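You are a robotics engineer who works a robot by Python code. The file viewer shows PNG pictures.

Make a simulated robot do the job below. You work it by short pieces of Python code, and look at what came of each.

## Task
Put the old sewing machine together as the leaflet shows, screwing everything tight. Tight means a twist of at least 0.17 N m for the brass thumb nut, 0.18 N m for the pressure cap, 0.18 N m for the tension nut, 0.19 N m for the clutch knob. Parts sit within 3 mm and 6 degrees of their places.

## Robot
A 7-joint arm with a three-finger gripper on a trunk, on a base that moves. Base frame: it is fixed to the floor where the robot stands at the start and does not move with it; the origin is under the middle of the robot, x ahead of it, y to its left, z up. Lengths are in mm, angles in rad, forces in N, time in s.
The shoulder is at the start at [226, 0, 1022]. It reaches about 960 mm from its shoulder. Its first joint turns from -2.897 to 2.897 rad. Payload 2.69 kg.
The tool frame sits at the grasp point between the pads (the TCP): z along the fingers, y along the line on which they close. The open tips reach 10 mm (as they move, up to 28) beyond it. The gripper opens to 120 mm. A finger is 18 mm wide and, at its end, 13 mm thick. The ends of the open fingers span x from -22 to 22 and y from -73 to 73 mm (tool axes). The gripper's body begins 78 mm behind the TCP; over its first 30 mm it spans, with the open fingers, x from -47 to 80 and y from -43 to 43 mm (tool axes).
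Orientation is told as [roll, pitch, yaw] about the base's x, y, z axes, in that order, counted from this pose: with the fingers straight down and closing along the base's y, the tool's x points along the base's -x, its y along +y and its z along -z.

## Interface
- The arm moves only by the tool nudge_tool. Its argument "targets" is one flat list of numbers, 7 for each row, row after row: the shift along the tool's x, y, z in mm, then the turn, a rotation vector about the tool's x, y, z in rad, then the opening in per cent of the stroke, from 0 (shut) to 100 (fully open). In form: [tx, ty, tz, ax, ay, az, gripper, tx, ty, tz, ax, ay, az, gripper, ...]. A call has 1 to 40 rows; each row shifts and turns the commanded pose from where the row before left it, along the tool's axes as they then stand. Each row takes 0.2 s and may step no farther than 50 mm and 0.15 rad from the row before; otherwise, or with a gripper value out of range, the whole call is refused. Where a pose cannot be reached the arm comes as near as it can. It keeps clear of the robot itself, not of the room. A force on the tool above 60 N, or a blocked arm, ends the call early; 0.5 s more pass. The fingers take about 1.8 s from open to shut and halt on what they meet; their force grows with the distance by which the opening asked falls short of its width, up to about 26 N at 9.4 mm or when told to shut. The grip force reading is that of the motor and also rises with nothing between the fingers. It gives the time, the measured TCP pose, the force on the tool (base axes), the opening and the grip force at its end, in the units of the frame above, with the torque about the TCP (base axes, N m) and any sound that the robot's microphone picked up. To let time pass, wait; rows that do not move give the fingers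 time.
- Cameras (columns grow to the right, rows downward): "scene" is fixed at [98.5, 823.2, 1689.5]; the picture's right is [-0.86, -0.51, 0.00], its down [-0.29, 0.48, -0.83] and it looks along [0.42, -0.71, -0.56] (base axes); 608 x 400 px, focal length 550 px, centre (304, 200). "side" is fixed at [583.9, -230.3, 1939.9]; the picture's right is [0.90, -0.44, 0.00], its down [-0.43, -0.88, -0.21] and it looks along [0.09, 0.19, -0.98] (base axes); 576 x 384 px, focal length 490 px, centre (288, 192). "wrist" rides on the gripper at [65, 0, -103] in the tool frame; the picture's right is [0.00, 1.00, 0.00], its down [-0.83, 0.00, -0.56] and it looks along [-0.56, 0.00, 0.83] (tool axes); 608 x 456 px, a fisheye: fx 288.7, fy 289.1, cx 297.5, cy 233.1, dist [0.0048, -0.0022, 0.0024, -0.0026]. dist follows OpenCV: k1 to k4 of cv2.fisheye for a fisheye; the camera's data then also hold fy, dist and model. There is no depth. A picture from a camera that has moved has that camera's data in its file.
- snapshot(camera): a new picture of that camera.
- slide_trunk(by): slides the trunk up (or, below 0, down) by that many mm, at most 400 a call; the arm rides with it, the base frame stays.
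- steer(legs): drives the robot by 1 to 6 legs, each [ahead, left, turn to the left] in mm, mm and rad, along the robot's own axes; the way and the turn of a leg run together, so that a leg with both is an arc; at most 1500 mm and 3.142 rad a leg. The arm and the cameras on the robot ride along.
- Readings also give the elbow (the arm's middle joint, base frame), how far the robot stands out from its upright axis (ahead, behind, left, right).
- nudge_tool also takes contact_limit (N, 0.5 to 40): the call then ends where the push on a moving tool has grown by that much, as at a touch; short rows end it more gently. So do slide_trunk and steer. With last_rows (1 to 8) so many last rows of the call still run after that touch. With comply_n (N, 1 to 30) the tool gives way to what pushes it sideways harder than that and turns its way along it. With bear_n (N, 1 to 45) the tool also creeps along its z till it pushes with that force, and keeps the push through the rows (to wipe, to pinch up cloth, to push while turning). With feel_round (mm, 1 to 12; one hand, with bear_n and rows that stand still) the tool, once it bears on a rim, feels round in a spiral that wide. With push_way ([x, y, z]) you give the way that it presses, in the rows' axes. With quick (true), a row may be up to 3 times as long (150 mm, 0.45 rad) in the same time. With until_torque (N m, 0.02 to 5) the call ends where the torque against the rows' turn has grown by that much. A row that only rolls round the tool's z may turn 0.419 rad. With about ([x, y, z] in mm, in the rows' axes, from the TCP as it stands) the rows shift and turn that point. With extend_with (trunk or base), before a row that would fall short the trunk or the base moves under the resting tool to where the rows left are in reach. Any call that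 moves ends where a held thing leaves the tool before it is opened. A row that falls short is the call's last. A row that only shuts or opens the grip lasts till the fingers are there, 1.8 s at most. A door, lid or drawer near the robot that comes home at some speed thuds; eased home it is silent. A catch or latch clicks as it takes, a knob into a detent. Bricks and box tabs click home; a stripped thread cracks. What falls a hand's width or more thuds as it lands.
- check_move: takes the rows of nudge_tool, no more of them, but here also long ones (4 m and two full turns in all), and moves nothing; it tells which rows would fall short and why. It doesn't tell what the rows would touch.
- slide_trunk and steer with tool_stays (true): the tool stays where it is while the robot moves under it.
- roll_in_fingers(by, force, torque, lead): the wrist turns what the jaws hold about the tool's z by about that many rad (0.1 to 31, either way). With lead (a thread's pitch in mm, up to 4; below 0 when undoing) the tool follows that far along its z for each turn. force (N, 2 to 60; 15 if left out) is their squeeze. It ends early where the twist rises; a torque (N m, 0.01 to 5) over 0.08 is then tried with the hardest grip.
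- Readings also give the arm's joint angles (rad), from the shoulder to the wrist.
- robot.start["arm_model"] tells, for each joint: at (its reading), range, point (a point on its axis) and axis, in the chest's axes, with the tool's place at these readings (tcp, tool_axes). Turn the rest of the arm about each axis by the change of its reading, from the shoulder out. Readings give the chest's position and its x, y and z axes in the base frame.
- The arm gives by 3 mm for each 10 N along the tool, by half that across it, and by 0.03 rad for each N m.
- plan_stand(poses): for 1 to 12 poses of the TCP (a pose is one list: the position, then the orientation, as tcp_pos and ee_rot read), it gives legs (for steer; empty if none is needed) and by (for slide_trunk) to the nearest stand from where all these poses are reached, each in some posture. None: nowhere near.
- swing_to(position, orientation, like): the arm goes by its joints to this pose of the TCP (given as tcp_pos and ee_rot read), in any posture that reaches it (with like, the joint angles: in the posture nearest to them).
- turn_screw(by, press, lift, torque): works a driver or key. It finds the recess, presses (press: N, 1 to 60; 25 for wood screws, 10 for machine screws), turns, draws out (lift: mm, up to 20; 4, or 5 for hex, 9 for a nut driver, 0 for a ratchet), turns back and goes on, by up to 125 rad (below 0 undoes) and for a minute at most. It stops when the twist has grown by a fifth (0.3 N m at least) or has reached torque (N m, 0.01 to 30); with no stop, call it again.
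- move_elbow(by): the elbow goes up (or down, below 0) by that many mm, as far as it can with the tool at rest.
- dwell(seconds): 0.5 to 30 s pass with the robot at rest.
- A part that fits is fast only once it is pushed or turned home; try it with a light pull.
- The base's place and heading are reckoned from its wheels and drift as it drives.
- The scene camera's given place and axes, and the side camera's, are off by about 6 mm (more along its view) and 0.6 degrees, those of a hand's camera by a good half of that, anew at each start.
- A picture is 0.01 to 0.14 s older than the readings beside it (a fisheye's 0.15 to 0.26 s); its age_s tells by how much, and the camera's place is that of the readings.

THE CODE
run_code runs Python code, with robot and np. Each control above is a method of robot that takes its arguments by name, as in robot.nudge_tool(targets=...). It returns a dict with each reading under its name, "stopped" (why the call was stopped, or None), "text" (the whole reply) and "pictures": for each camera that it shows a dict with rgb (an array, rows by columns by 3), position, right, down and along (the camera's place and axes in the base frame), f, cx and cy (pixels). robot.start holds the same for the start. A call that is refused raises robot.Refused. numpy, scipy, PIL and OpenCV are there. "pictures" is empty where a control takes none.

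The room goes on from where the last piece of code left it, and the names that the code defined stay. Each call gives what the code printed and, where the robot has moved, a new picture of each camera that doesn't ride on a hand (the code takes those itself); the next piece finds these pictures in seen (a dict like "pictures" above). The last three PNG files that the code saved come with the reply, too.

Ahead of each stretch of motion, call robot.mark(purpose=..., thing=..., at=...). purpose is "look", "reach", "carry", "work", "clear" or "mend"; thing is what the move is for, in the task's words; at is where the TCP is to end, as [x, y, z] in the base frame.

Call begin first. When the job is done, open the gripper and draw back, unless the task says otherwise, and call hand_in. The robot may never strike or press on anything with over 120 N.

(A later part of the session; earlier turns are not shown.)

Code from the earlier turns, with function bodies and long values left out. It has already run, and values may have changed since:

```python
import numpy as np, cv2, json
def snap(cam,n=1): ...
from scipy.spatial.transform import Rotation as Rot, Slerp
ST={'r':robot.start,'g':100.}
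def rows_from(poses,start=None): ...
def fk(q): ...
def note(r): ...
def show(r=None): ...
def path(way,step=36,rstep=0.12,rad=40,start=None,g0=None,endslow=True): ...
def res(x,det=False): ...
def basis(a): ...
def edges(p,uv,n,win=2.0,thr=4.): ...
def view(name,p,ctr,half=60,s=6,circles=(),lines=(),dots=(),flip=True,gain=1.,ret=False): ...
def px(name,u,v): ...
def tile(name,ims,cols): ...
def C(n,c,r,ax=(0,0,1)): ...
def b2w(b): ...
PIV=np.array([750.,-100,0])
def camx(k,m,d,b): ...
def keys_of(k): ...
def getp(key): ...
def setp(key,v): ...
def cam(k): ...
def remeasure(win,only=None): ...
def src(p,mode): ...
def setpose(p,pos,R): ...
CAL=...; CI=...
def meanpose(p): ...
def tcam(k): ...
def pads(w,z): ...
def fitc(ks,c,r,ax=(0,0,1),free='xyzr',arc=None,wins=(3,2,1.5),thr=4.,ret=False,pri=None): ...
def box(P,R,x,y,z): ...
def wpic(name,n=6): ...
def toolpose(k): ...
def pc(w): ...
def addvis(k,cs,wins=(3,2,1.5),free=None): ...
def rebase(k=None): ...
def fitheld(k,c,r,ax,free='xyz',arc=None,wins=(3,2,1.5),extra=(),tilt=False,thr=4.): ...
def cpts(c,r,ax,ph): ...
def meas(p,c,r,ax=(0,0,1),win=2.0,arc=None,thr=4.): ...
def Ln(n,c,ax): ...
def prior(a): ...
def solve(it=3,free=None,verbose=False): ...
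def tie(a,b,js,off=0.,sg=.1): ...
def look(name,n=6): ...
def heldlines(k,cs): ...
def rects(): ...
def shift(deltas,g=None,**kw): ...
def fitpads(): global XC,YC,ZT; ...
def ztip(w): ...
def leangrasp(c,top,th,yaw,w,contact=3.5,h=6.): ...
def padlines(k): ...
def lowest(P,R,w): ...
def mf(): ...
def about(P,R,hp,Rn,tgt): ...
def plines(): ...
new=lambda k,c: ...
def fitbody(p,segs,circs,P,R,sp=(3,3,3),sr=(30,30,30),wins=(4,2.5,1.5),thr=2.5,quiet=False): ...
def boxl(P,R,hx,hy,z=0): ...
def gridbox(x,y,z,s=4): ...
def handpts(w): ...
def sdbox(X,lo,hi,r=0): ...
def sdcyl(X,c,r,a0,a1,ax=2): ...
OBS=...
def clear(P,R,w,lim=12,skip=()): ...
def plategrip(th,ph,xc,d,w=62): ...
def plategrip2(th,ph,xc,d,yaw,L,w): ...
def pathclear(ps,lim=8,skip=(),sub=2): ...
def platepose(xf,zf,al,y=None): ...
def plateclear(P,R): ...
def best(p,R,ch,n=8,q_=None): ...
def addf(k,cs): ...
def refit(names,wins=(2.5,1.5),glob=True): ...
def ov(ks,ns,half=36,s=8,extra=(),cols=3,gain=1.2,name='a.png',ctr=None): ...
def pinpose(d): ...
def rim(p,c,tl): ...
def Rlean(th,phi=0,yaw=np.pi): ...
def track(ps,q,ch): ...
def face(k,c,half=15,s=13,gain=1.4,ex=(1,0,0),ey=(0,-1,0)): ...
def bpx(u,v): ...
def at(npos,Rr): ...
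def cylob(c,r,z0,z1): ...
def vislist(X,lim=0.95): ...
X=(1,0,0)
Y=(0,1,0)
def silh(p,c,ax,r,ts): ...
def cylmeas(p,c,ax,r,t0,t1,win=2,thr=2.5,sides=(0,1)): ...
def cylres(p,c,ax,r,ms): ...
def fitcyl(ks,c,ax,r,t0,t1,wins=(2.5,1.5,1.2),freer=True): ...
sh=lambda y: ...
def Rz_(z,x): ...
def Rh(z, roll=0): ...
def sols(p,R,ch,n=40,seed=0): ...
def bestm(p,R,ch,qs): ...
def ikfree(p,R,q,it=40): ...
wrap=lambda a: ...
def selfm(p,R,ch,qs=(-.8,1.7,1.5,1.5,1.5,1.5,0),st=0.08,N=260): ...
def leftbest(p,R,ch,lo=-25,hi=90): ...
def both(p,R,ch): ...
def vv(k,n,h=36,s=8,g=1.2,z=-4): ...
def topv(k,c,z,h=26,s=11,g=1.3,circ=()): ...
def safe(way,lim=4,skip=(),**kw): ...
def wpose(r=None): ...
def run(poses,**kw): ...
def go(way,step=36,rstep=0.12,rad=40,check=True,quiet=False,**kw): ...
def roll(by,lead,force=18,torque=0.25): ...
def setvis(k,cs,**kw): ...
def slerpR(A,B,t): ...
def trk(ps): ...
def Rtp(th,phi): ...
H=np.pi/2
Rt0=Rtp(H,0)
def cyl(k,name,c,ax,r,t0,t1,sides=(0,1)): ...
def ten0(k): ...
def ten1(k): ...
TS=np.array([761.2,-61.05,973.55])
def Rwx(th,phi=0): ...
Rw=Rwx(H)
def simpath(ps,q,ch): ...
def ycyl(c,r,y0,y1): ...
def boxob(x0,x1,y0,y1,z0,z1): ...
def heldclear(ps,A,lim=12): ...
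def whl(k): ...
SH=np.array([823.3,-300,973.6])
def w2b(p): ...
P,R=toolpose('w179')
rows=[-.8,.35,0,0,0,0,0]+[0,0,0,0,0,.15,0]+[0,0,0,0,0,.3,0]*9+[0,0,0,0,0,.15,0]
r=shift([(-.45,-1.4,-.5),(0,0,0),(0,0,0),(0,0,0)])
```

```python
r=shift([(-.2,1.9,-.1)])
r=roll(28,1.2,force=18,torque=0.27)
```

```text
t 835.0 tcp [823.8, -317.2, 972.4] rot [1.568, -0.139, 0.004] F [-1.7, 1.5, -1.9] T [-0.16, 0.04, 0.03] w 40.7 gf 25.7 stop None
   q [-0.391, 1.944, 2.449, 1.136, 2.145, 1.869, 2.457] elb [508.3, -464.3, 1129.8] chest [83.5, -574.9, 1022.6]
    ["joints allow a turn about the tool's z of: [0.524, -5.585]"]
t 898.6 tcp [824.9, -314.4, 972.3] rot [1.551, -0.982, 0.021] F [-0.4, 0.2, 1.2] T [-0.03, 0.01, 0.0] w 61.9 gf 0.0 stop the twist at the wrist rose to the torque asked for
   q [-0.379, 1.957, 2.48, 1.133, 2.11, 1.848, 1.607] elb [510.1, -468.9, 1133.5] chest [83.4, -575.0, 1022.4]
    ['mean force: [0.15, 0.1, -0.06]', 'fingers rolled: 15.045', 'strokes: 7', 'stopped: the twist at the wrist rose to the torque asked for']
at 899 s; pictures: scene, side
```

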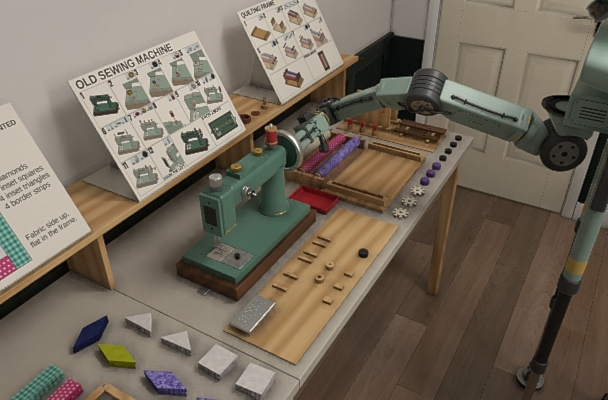

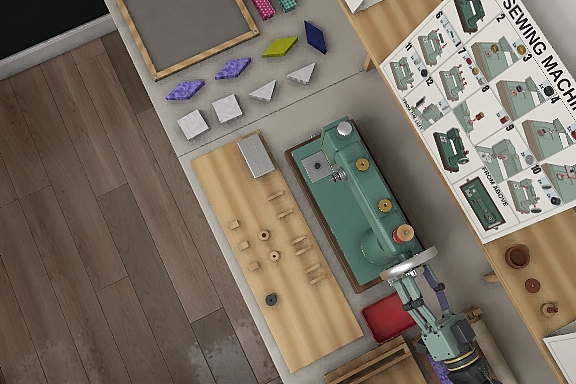

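```python
look('w181')
view('a.png',cam('w181'),(304,228),(304,228),2,circles=[(CI['wrim']['c'],CI['wrim']['r'],Y),((823.5,-303.8,973.5),18.78,Y)],lines=[[(CI[n]['c'][0],y,CI[n]['c'][2]) for y in (-272,30)] for n in ('Lback','Lfront')],gain=1.4)
print(ST['r']['text'])
```

```text
time_s: 899.1
tcp_pos: [824.9, -314.4, 972.3]
ee_rot: [1.551, -0.982, 0.021]
force: [0.0, -0.4, 0.3]
mean force: [0.17, -0.49, -0.02]
torque: [0.01, 0.01, 0.02]
gripper_width: 61.9
grasp_force: 0.0
joint angles: [-0.38, 1.957, 2.48, 1.133, 2.11, 1.848, 1.607]
elbow: [510.1, -468.9, 1133.5]
trunk travel left (down, up): [-600.0, 13.0]
robot x, y, heading: [-42.5, -577.4, -0.001]
stands out: [919.0, 306.0, 306.0, 306.0]
chest position: [83.4, -575.0, 1022.4]
chest axes: [[1.0, -0.0029, 0.0], [0.0029, 1.0, 0.0], [0.0, 0.0, 1.0]]
at 899 s; pictures: scene, side, a.png
```

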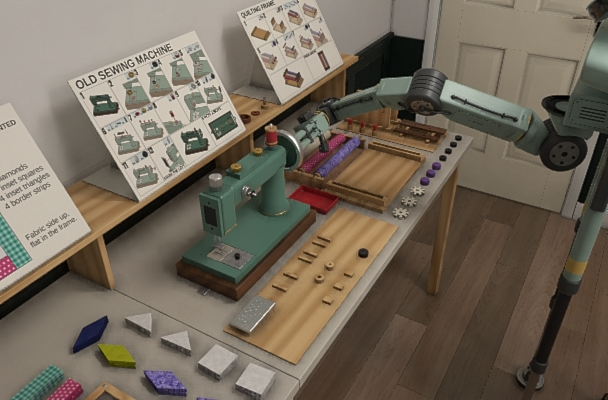

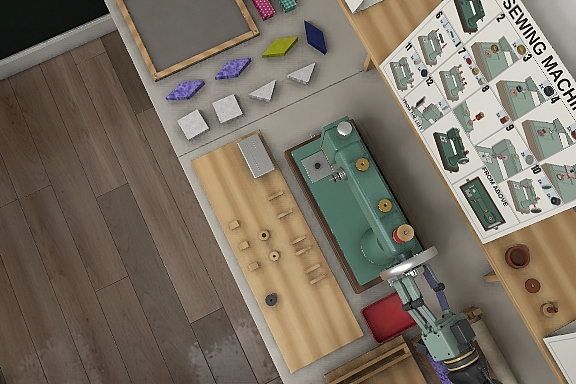

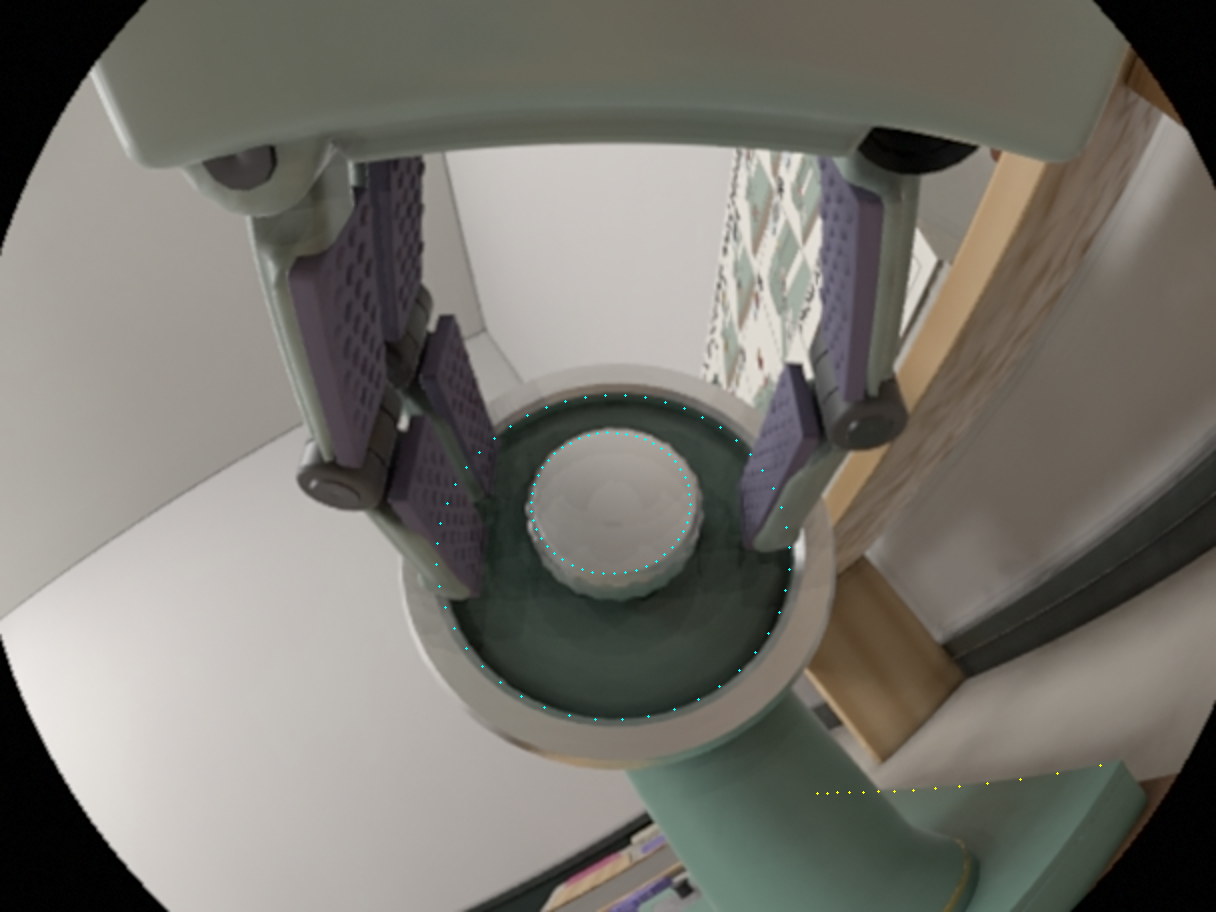

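```python
P,R=setvis('w181',[('Lback',(-272,-205)),'wrim'])
c,r=fitc(['w181'],CI['wrim']['c'],CI['wrim']['r'],Y,free='xyz',wins=(2,1.5),thr=8)
c,r=fitc(['w181'],(823.5,-303.8,973.5),18.78,Y,free='xyz',wins=(1.5,1.2),thr=2)
c,r=fitc(['w179'],(823.5,-308.3,973.5),18.78,Y,free='xyz',wins=(1.5,1.2),thr=2)
ims=[view('x',cam(k),(823.5,y+4,973.5),60,8,circles=[((823.3,y,973.3),18.78,Y),((823.3,y+12.4,973.3),21.3,Y)],gain=1.4,ret=True) for k,y in (('w179',-308.3),('w181',-304))]
tile('a.png',ims,2)
p=snap('side',6); view('b.png',p,(823,-290,973),40,12,gain=1.2)
```

```text
w181 d [-0.84  0.89  0.51 -0.66  0.39  1.68] [('Lback', 27, 0.09), ('wrim', 75, 0.17)]
  tool [ 822.72 -321.95  972.72] rot err [-0.17  0.63  2.21]
  circle [ 823.14 -283.38  972.52] r 47.88 n 69 mad 0.11
  circle [ 822.36 -306.71  972.29] r 18.78 n 80 mad 0.17
  circle [ 823.9  -310.43  973.22] r 18.78 n 75 mad 0.22
at 899 s; pictures: a.png, b.png
```

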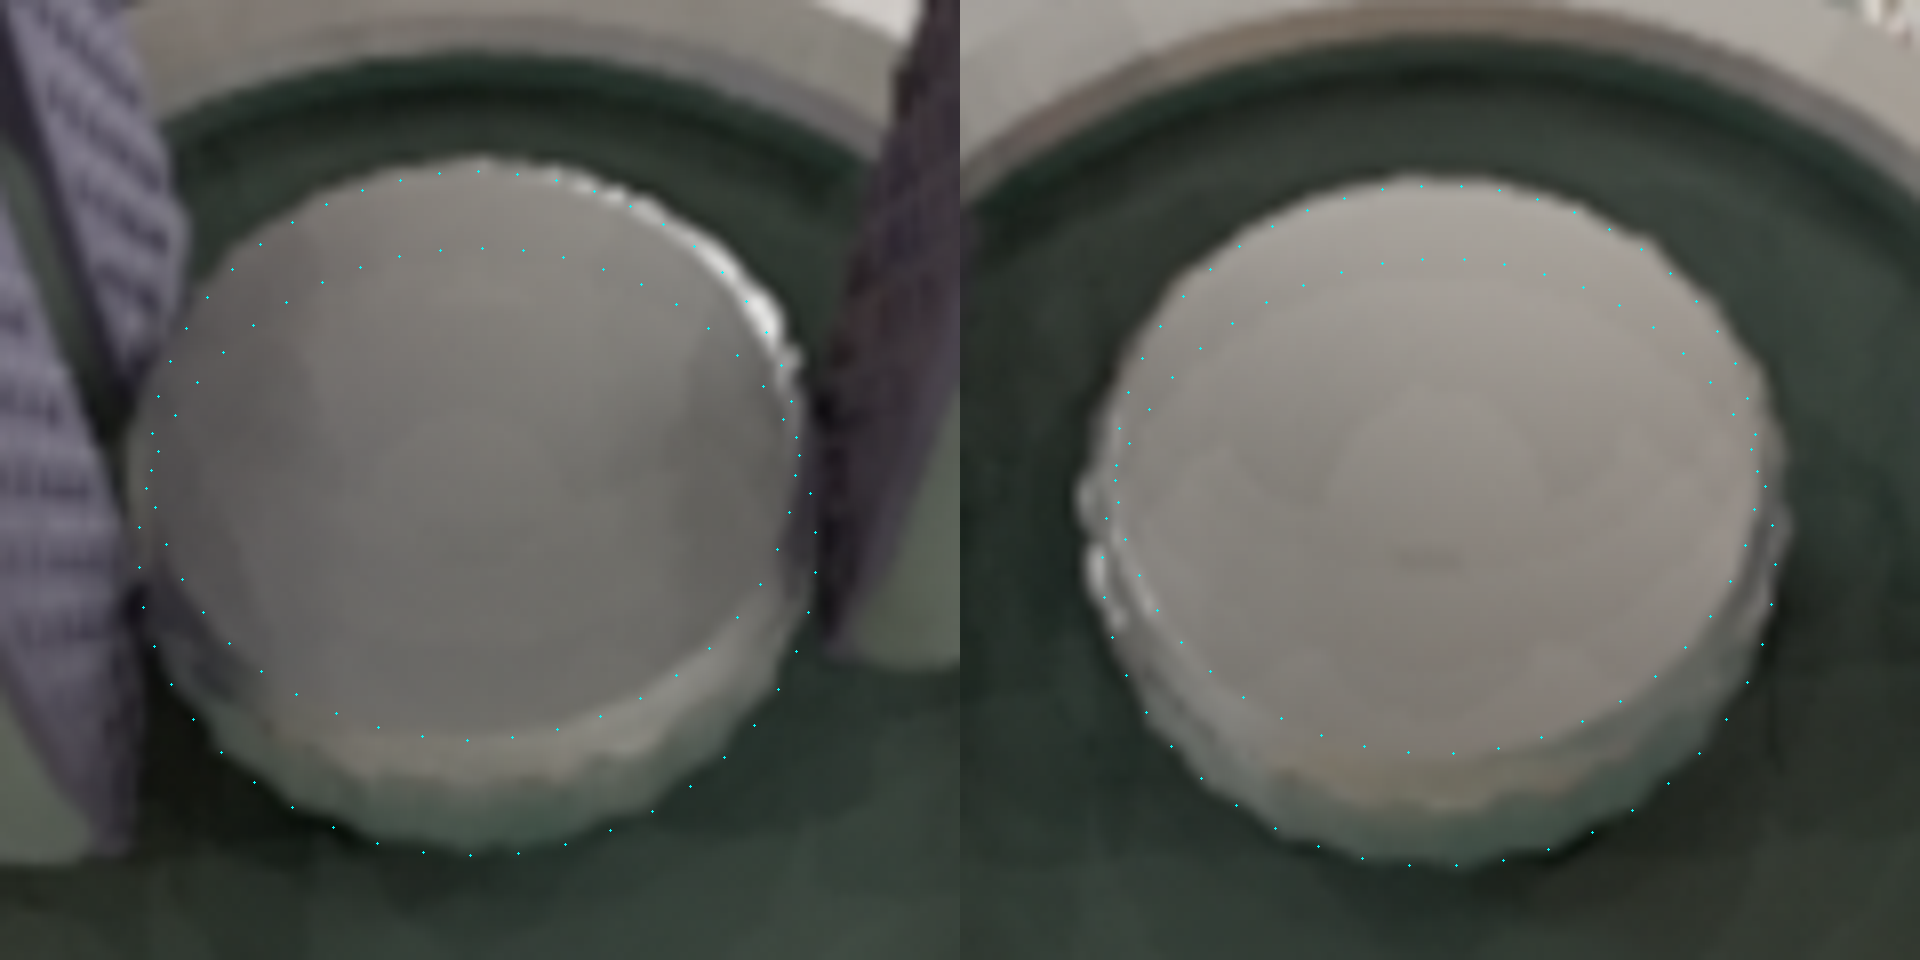

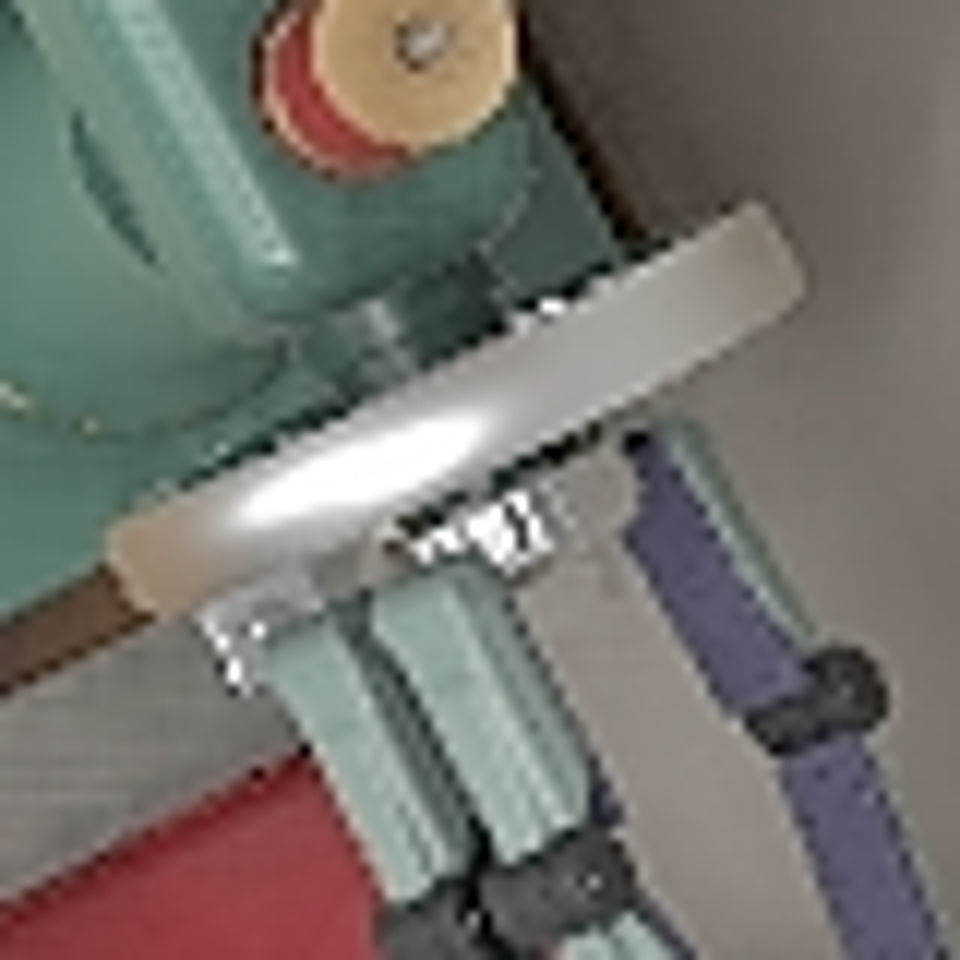

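```python
rebase('w181'); P,R=ST['cmd']
OBS['cknob']=ycyl(SH,21.5,-307,-291)
ph=Rot.from_matrix(Rw.T@R).as_rotvec(); print(ph)
N=CI['tnut']['c']; print(N,CI['tnut']['r'])
for phi in (H,0.8,0):
    way=[(P+[0,-32,0],R,50),((760,-384,966),Rwx(.78*H,phi+.75*(ph[2]-phi)),44),((650,-330,905),Rwx(.3*H,phi+.25*(ph[2]-phi)),36),((N[0]+4,N[1]-6,862),Rwx(0,phi),32),((N[0],N[1],836),Rwx(0,phi),32)]
    ps=path(way,40,.13,45); print(phi,len(ps),pathclear(ps,10,skip=('wheel','hub','cknob','stub')))
    ps2=ps+path([((560,-180,900),Rtp(.25*H,phi),0),((640,-90,965),Rtp(.8*H,phi),0),((722,-61,973),Rtp(H,phi),0)],40,.13,45,start=ps[-1][:2],g0=0)
    r=ST['r']; ch=np.array(r['chest position']); Rb,tb=b2w(CAL['b'][2])
    T=track([(Rb.T@(p-tb-PIV)+PIV,Rb.T@R_,g) for p,R_,g in ps2],np.array(r['joint angles']),ch)
    for i in (len(ps)//2,len(ps)-1,len(ps)+6,len(ps2)-1): e,m,q=T[i]; print('   %.3f %.2f'%(e,m),q,fk(q)[2][3]+ch)
    print('  min margin',min(t[1] for t in T[3:]))
print(robot.start['arm_model'])
```

```text
[-0.01  0.01  2.16]
[ 545.08 -219.38  778.85] 13.162051889306257
1.5707963267948966 16 []
   0.000 0.04 [-1.04  2.13  1.84  1.75  1.57  1.63  1.16] [ 369.41 -323.92 1204.58]
   0.000 0.30 [-1.66  1.87  1.7   1.75  1.3   1.4   1.52] [ 188.38 -227.75 1123.54]
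   0.000 0.56 [-1.94  1.6   1.42  1.75  1.34  0.92  1.8 ] [  84.92 -227.39 1039.87]
   0.000 0.48 [-1.63  1.11  1.07  1.35  1.13  0.59  2.52] [ 195.87 -244.32  876.35]
  min margin 0.029999999999999805
0.8 19 []
   0.000 0.04 [-0.93  2.13  1.9   1.68  1.6   1.71  0.75] [ 395.82 -344.09 1202.38]
   0.000 0.29 [-1.66  1.88  1.71  1.75  1.29  1.39  0.75] [ 188.76 -228.54 1126.17]
   0.000 0.55 [-1.94  1.61  1.43  1.75  1.34  0.91  1.03] [  84.54 -227.65 1042.67]
   0.000 1.05 [-1.63  1.11  1.08  1.35  1.12  0.58  1.75] [ 195.34 -243.94  877.17]
  min margin 0.0382150887956465
0 24 []
   0.000 0.09 [-0.93  2.08  1.87  1.65  1.61  1.78  0.3 ] [ 400.74 -338.4  1188.58]
   0.000 0.34 [-1.66  1.83  1.66  1.75  1.33  1.44 -0.06] [ 186.48 -224.2  1110.5 ]
   0.000 0.60 [-1.94  1.56  1.38  1.75  1.39  0.96  0.22] [  86.99 -226.39 1026.05]
   0.000 1.07 [-1.62  1.09  1.05  1.35  1.16  0.6   0.94] [ 198.6  -246.33  872.13]
  min margin 0.0760132107762943
{'at': [0.59446, 1.67709, 1.07757, 1.88565, 1.29626, 1.99805, 0.57509], 'range': [[-2.86234, 2.86234], [-1.15192, 2.16421], [-2.56563, 2.56563], [0.03491, 2.56563], [-2.86234, 2.86234], [-2.00713, 2.00713], [-3.00197, 3.00197]], 'point': [[100.0, 0.0, 100.0], [100.0, 0.0, 0.0], [189.0, -60.1, 11.5], [377.7, -225.2, 54.8], [311.5, -308.6, 111.3], [124.5, -429.6, 212.9], [124.5, -429.7, 142.9]], 'axis': [[0.0, 0.0, -1.0], [-0.5601, -0.8284, 0.0], [0.8238, -0.5569, 0.1061], [-0.1878, -0.4446, -0.8758], [-0.7637, -0.4946, 0.4149], [0.5436, -0.8394, 0.0001], [-0.0003, -0.0003, -1.0]], 'slides': [False, False, False, False, False, False, False], 'tcp': [124.4, -429.7, -22.5], 'tool_axes': [[-1.0, 0.0004, 0.0003], [0.0004, 1.0, -0.0003], [-0.0003, -0.0003, -1.0]]}
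at 899 s; pictures: none, as the robot has not moved
```

```python
phi=0.7; Rn=Rwx(0,phi)
way=[(P+[0,-32,0],R,50),((760,-384,966),Rwx(.78*H,phi+.75*(ph[2]-phi)),44),((650,-330,905),Rwx(.3*H,phi+.25*(ph[2]-phi)),36),((N[0]+4,N[1]-6,862),Rn,32),((N[0],N[1],834),Rn,32)]
ps=path(way,40,.13,45)
print(robot.check_move(targets=rows_from(ps))['text'])
robot.mark(purpose='clear',thing='clutch knob',at=w2b(P+[0,-32,0]))
go(way[:1],step=22)
robot.mark(purpose='reach',thing='tension nut',at=w2b((N[0],N[1],834)))
safe(way[1:],step=40,rstep=.13,rad=45,skip=('cknob',))
look('w182')
P,R=setvis('w182',['tnut','pstand','sstand'])
view('b.png',cam('w182'),(304,228),(304,228),2,circles=[(CI[n]['c'],CI[n]['r']) for n in ['tnut','pstand','sstand']],gain=1.2)
view('a.png',cam('w182'),N,50,9,circles=[(CI[n]['c'],CI[n]['r']) for n in ['tnut']],gain=1.6)
```

```text
every row is in reach
t 900.3 tcp [824.4, -346.1, 973.6] rot [1.552, -0.98, 0.021] F [-0.1, 0.1, -0.1] T [0.02, 0.0, -0.03] w 60.0 gf 0.1 stop None
   q [-0.38, 1.929, 2.372, 1.143, 2.182, 1.939, 1.63] elb [513.0, -469.1, 1123.0] chest [83.1, -575.6, 1021.6]
    ["joints allow a turn about the tool's z of: [1.396, -4.712]"]
   world [ 823.26 -354.76  973.6 ] err [ 0.54 -0.81  0.88] [ 0.69  1.38 -1.38]
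t 904.7 tcp [547.6, -212.6, 835.6] rot [0.004, 0.003, 2.446] F [-0.2, 0.3, -0.2] T [0.01, -0.01, -0.02] w 38.8 gf 0.1 stop None
   q [-1.665, 1.679, 1.541, 1.744, 1.454, 1.581, 0.611] elb [185.1, -215.5, 1063.4] chest [83.7, -576.2, 1022.7]
    ["joints allow a turn about the tool's z of: [2.269, -3.665]"]
   world [ 546.69 -220.78  835.6 ] err [ 1.61 -1.41  1.6 ] [-4.99  0.28  2.69]
w182 d [-0.12 -0.34 -0.36 -0.71  0.11  3.93] [('tnut', 63, 0.33), ('pstand', 42, 0.15), ('sstand', 32, 0.18)]
  tool [ 546.   -221.21  834.9 ] rot err [-5.67  0.49  5.21]
at 905 s; pictures: scene, side, b.png, a.png
```

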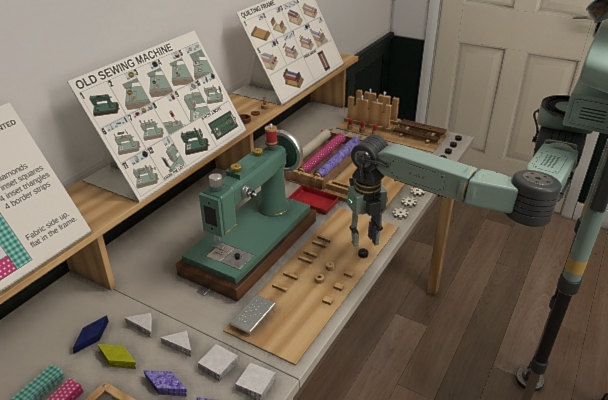

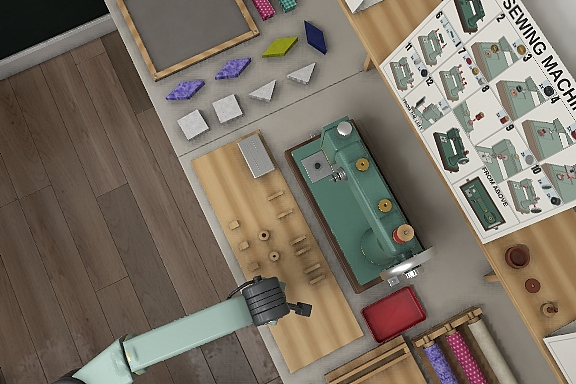

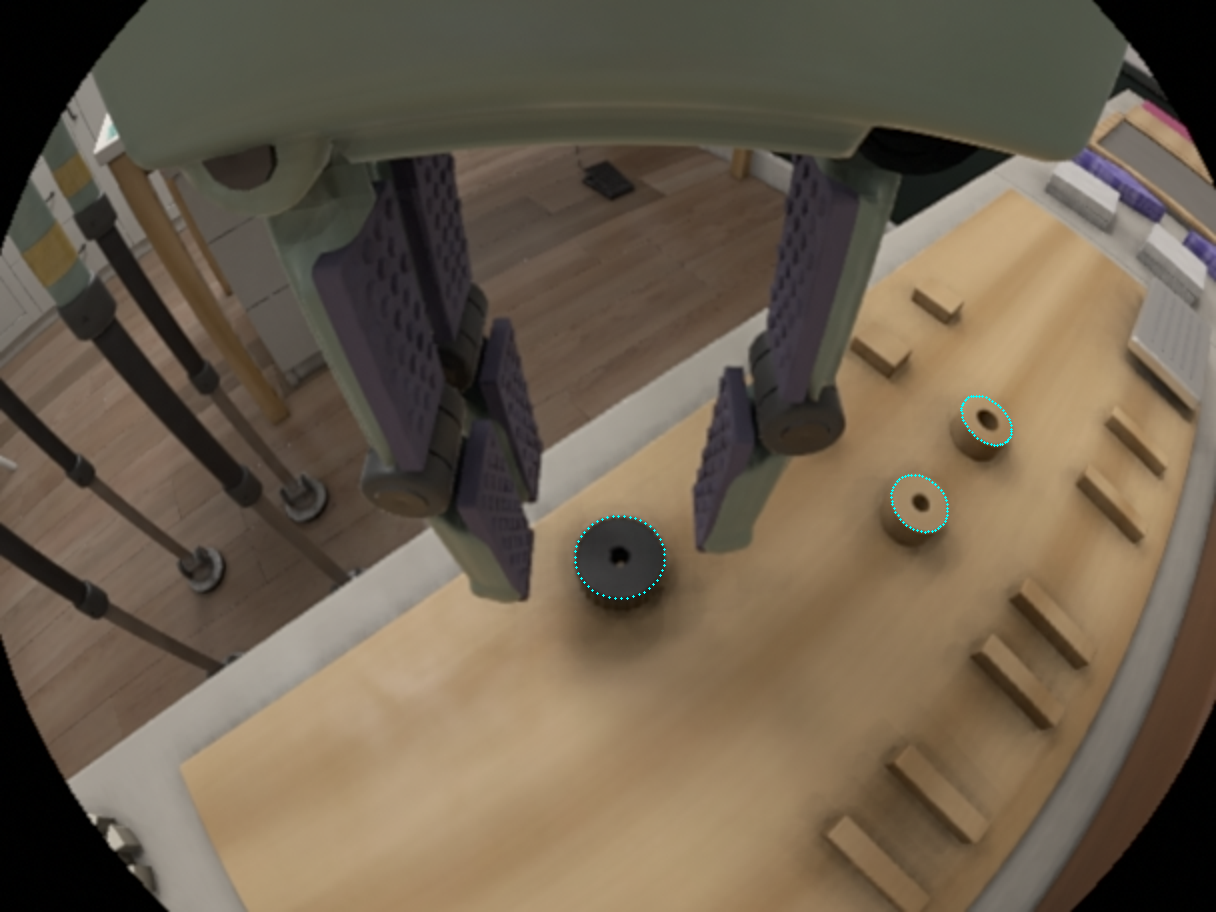

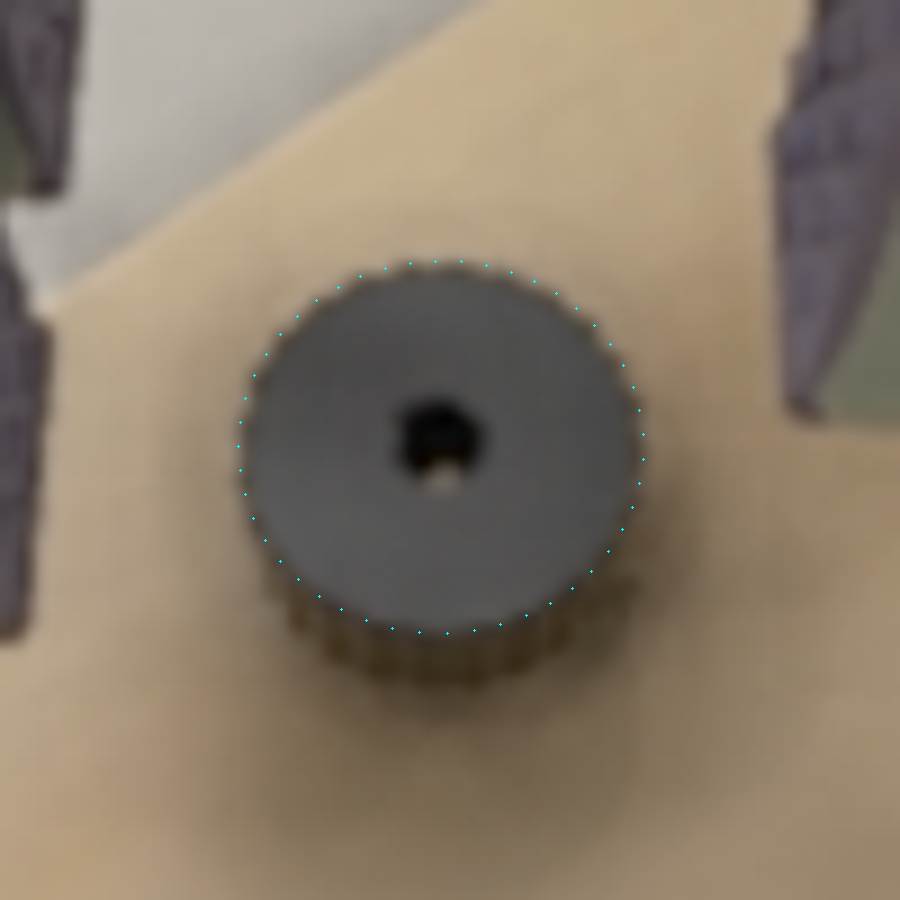

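```python
rebase('w182')
T=np.array([N[0],N[1],795.6])-Rn@np.array([-.7,.55,0]); print(T)
robot.mark(purpose='reach',thing='tension nut',at=w2b(T))
go([(T+[0,0,12],Rn,31),(T+[0,0,1.3],Rn,30)],step=16,rad=8,contact_limit=4)
look('w183')
P,R=setvis('w183',['tnut','pstand','sstand'])
print('nut in tool',R.T@(N-P))
view('a.png',cam('w183'),N,80,6,circles=[(CI[n]['c'],CI[n]['r']) for n in ['tnut']],gain=1.4)
```

```text
[ 545.96 -219.41  795.6 ]
t 907.5 tcp [546.8, -210.6, 797.0] rot [-0.005, 0.0, 2.441] F [0.4, 1.1, -0.2] T [-0.04, 0.01, -0.02] w 35.5 gf 0.1 stop None
   q [-1.667, 1.635, 1.6, 1.754, 1.518, 1.527, 0.613] elb [186.1, -215.4, 1045.2] chest [83.7, -576.2, 1022.7]
    ["joints allow a turn about the tool's z of: [2.269, -3.665]"]
   world [ 545.89 -218.78  797.  ] err [-0.07  0.62  0.1 ] [ 3.82 -3.23 -2.31]
w183 d [ 0.34 -0.13 -0.15 -0.84  0.7   3.35] [('tnut', 77, 0.42), ('pstand', 47, 0.15), ('sstand', 38, 0.37)]
  tool [ 545.72 -218.65  796.86] rot err [ 3.02 -1.87  0.87]
nut in tool [-0.01  1.04 18.01]
at 908 s; pictures: scene, side, a.png
```

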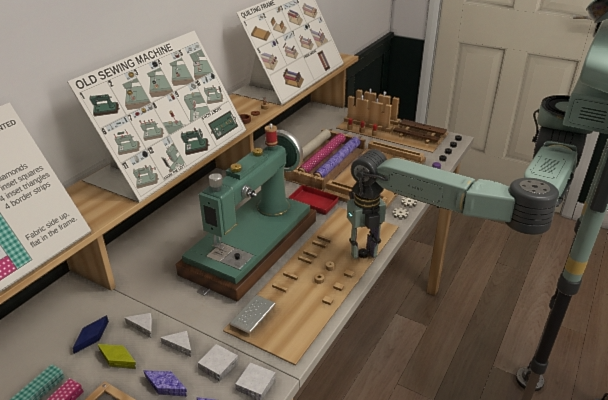

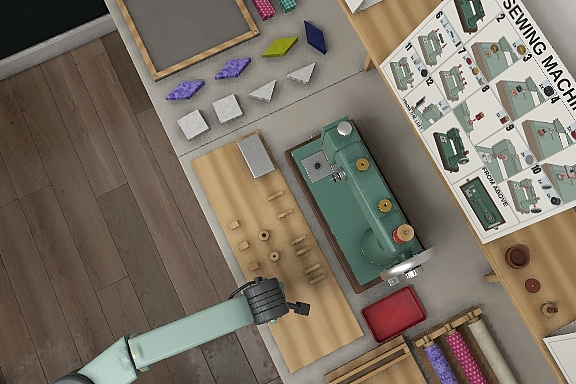

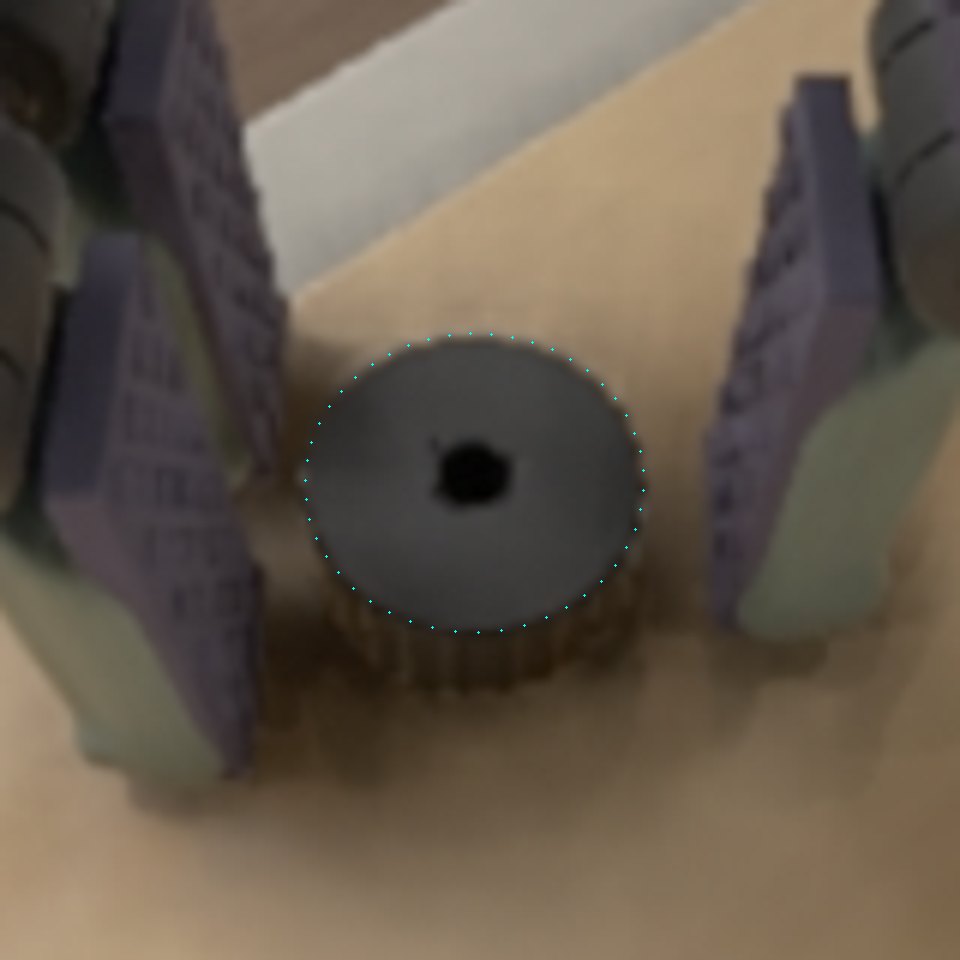

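```python
rebase('w183')
T=np.array([N[0],N[1],795.5])-Rn@np.array([-.7,.55,0])
run([(T,Rn,26)]); 
r=run([(T,Rn,0),(T,Rn,0),(T,Rn,0)]); show(r)
robot.mark(purpose='carry',thing='tension nut',at=w2b(TS+[-26,0,0]))
r=shift([(0,0,2),(0,0,3)])
note(robot.dwell(seconds=0.5)); look('w184'); show()
P,R=setvis('w184',['pstand','sstand'])
for k,z in (('w183',18.0),('w184',16.7)):
    fitheld(k,(-.6,.5,z),13.0,(0,0,1),free='xyr',wins=(2,1.5,1.2),thr=3)
    hc,ha,cs=fitheld(k,(-.6,.5,z),2.8,(0,0,1),free='xyr',wins=(2,1.5,1.2),thr=3)
view('b.png',tcam('w184'),hc,70,7,circles=cs+[(hc,13.1,(0,0,1)),(hc+[0,0,12.5],13.1,(0,0,1))],gain=1.5)
```

```text
t 909.9 tcp [546.7, -211.8, 796.5] rot [0.004, -0.006, 2.442] F [0.4, 0.4, 0.4] T [-0.02, 0.0, -0.01] w 25.7 gf 26.4 stop None
   q [-1.662, 1.635, 1.602, 1.751, 1.513, 1.532, 0.611] elb [187.5, -213.6, 1043.4] chest [83.7, -576.2, 1022.7]
    ['mean force: [-0.11, -0.06, -0.07]', "joints allow a turn about the tool's z of: [2.269, -3.665]"]
t 910.7 tcp [546.9, -211.8, 799.4] rot [0.004, -0.006, 2.442] F [-1.3, -0.1, 0.3] T [0.02, -0.01, -0.01] w 25.7 gf 25.6 stop None
   q [-1.662, 1.641, 1.597, 1.751, 1.506, 1.538, 0.611] elb [185.2, -217.9, 1048.6] chest [83.7, -576.2, 1022.7]
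    ["joints allow a turn about the tool's z of: [2.269, -3.665]"]
t 911.7 tcp [547.0, -211.7, 799.4] rot [0.004, -0.006, 2.442] F [-0.6, -0.3, 0.7] T [0.0, 0.0, 0.0] w 25.7 gf 25.5 stop None
   q [-1.662, 1.641, 1.597, 1.751, 1.506, 1.538, 0.611] elb [185.2, -217.9, 1048.6] chest [83.7, -576.2, 1022.7]
    ['mean force: [0.24, -0.24, -0.47]']
w184 d [-0.18 -0.33  0.23  0.3   0.37  1.98] [('pstand', 47, 0.13), ('sstand', 37, 0.38)]
  tool [ 545.47 -219.76  799.7 ] rot err [0.8  7.13 0.3 ]
  held [-0.11  1.05 18.  ] r 12.99 axis [  0.   0. 100.] n 73 mad 0.15
  held [-0.1   1.08 18.  ] r 2.90 axis [  0.   0. 100.] n 17 mad 0.19
  held [-0.61  0.63 16.7 ] r 12.89 axis [  0.   0. 100.] n 65 mad 0.16
  held [-0.64  0.7  16.7 ] r 2.89 axis [  0.   0. 100.] n 17 mad 0.17
at 912 s; pictures: scene, side, b.png
```

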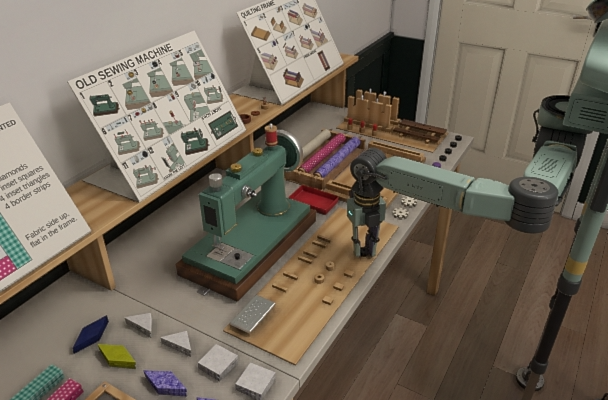

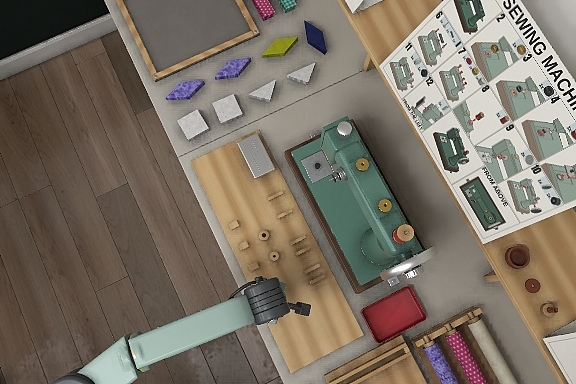

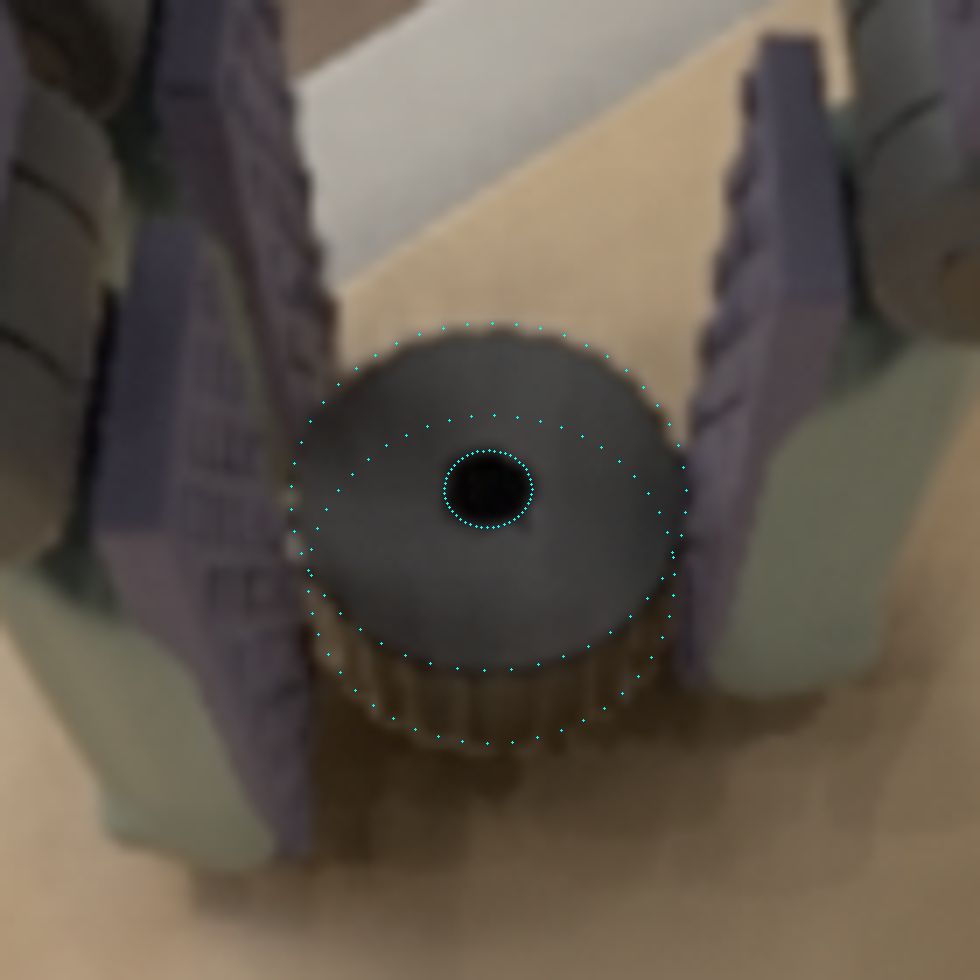

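```python
hc,ha,cs=fitheld('w184',(-1,.6,17.7),12.99,(0,0,1),free='xyz',wins=(2,1.5,1.2),thr=3)
rebase('w184'); P,R=ST['cmd']
HN=np.array([-1.0,.65,30.1])
del OBS['tnut']
T=TS-Rt0@HN+[-10,0,0]; print(T)
way=[(P+[0,0,32],Rn,0),((566,-178,900),Rtp(.28*H,.5),0),((645,-90,962),Rtp(.8*H,.12),0),(T+[-22,-3,0],Rt0,0),(T,Rt0,0)]
ps=path(way,36,.11,45); print(len(ps))
ST['g']=22; c=pathclear([(p,R_,22) for p,R_,g in ps],10); ST['g']=0; print(c)
assert all(a[0]<=0 or a[1][0]>6 for a in c)
go(way,36,.11,45)
look('w185')
P,R=setvis('w185',ten0('w185'))
hc,ha,cs=fitheld('w185',(-1,.65,17.7),12.99,(0,0,1),free='xy',wins=(1.5,1.2),thr=3)
hc,ha,cs=fitheld('w185',(-1,.65,17.7),2.9,(0,0,1),free='xy',wins=(1.5,1.2),thr=3)
print('mouth',P+R@HN,'axis',R[:,2]*100)
view('a.png',cam('w185'),(304,228),(304,228),2,circles=[(TS,2.4,X)]+[(CI[n]['c'],CI[n]['r'],CI[n]['ax']) for n in ('tb2','nut1')],gain=1.4)
```

```text
held [-1.09  0.66 17.57] r 12.99 axis [  0.   0. 100.] n 65 mad 0.17
[721.1  -60.4  974.55]
19
[]
t 916.1 tcp [723.3, -52.9, 977.7] rot [-1.733, 1.564, 1.403] F [0.6, 0.1, 0.3] T [0.01, 0.01, -0.02] w 25.7 gf 25.4 stop None
   q [-1.585, 1.059, 0.967, 1.34, 1.234, 0.654, 0.923] elb [208.6, -253.4, 865.0] chest [83.6, -576.2, 1022.7]
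    ["joints allow a turn about the tool's z of: [2.094, -5.411]"]
   world [722.66 -61.39 977.7 ] err [ 1.56 -0.99  3.15] [ 6.7  -1.12 -7.31]
w185 d [-1.03  0.88 -0.1   0.1   0.85 -0.22] [('Lrecf', 11, 0.14), ('Lback', 24, 0.05), ('tb2', 39, 0.24), ('nut1', 10, 0.3), ('n1_w1850', 6, 0.46), ('n1_w1851', 6, 0.32), ('n2_w1850', 6, 0.14), ('n2_w1851', 6, 0.38), ('bu_w1850', 6, 0.23), ('bu_w1851', 6, 0.37)]
  tool [721.37 -60.33 976.81] rot err [-1.37 -4.72 -7.13]
  held [-0.86  0.25 17.7 ] r 12.99 axis [  0.   0. 100.] n 62 mad 0.40
  held [-0.84  0.93 17.7 ] r 2.90 axis [  0.   0. 100.] n 17 mad 0.25
mouth [751.47 -61.2  975.95] axis [100.    -0.71   0.47]
at 917 s; pictures: scene, side, a.png
```

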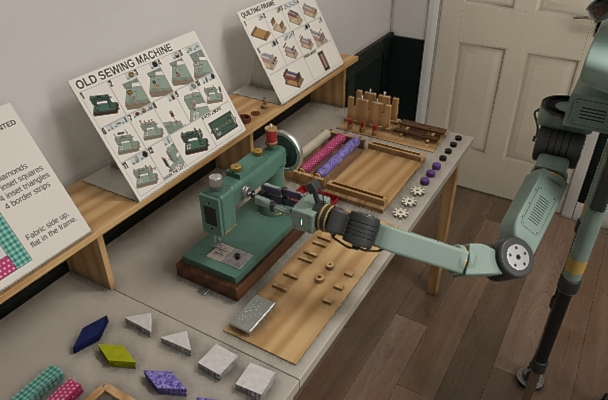

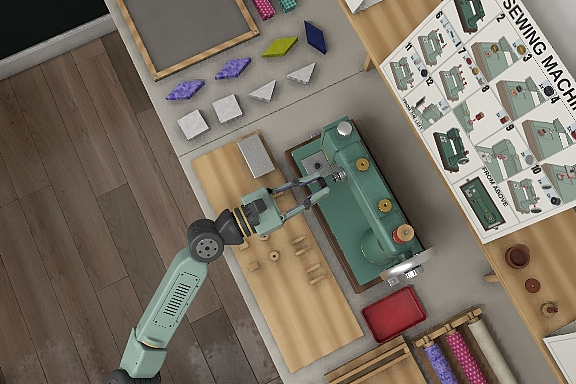

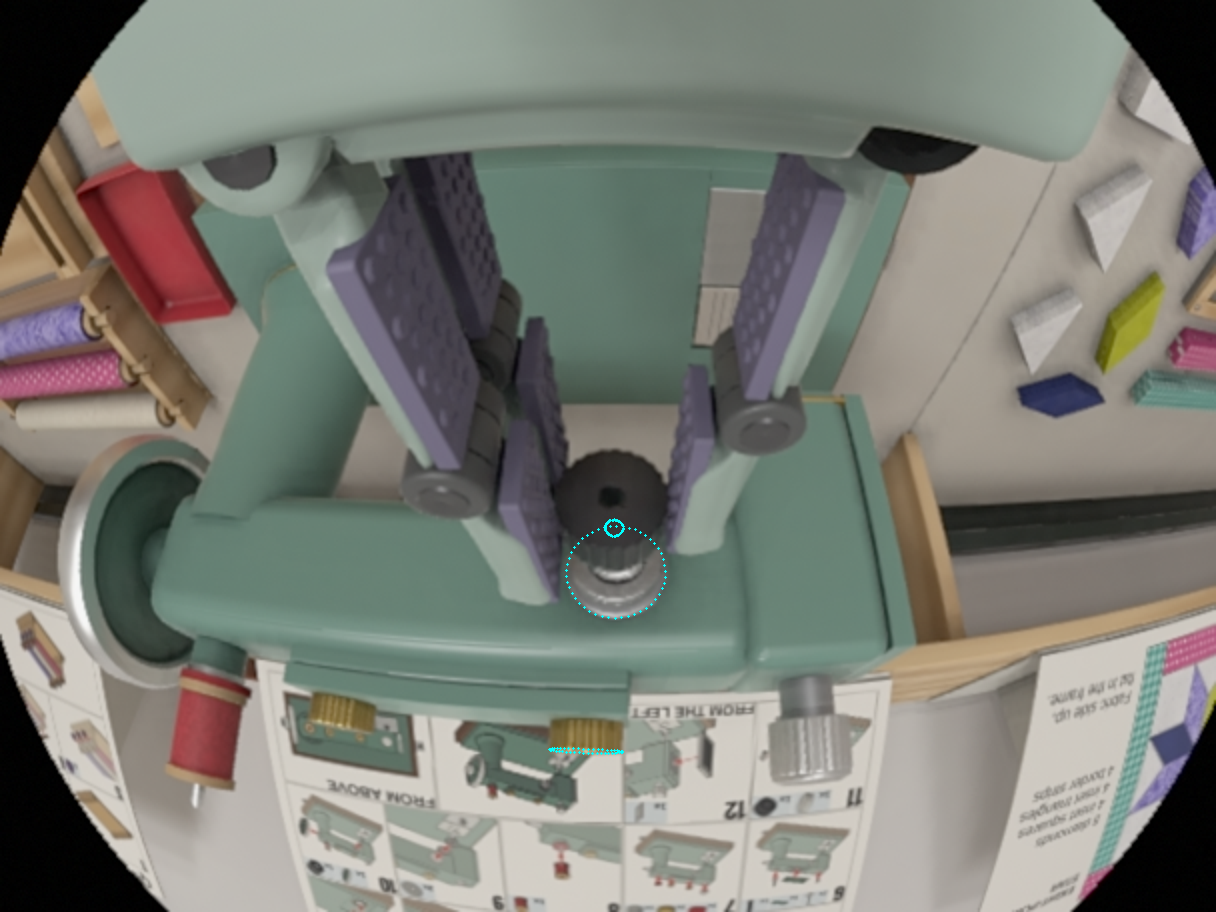

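```python
rebase('w185')
HN=np.array([-.95,.7,30.1])
T=TS-Rt0@HN
go([(T+[-2.3,0,0],Rt0,0)],step=5,contact_limit=3)
note(robot.dwell(seconds=.5)); look('w186')
P,R=setvis('w186',ten0('w186'))
print('mouth',P+R@HN,'axis',R[:,2]*100); show()
view('a.png',cam('w186'),TS,70,7,circles=[(TS,2.4,X)]+[(CI[n]['c'],CI[n]['r'],CI[n]['ax']) for n in ('tb2','nut1')],gain=1.6)
```

```text
t 917.7 tcp [730.6, -53.8, 974.1] rot [-1.613, 1.563, 1.534] F [0.5, -0.9, -0.1] T [0.01, 0.02, -0.05] w 25.7 gf 26.2 stop None
   q [-1.573, 1.059, 0.972, 1.333, 1.244, 0.635, 0.918] elb [212.1, -251.0, 861.9] chest [83.7, -576.2, 1022.7]
    ["joints allow a turn about the tool's z of: [2.094, -5.411]"]
   world [729.96 -62.3  974.1 ] err [ 1.16 -1.95 -0.4 ] [ 7.79 -0.31  3.69]
w186 d [-1.47  0.68  0.38  0.01 -0.57  0.42] [('Lrecf', 11, 0.15), ('Lback', 24, 0.05), ('tb2', 42, 0.11), ('nut1', 12, 1.06), ('n1_w1860', 6, 0.24), ('n1_w1861', 6, 0.14), ('n2_w1860', 6, 0.15), ('n2_w1861', 6, 0.63), ('bu_w1860', 6, 0.23), ('bu_w1861', 6, 0.33)]
  tool [728.2  -61.17 974.27] rot err [ 7.86 -0.69  2.94]
mouth [758.3  -61.77 973.34] axis [100.     0.29   0.07]
t 918.7 tcp [730.5, -53.6, 974.1] rot [-1.617, 1.563, 1.529] F [-0.8, 0.0, -0.6] T [0.02, 0.01, 0.0] w 25.7 gf 25.8 stop None
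   q [-1.573, 1.059, 0.972, 1.333, 1.244, 0.635, 0.918] elb [212.1, -251.0, 861.9] chest [83.7, -576.2, 1022.7]
    ['mean force: [-0.27, -0.09, -0.2]']
at 919 s; pictures: scene, side, a.png
```

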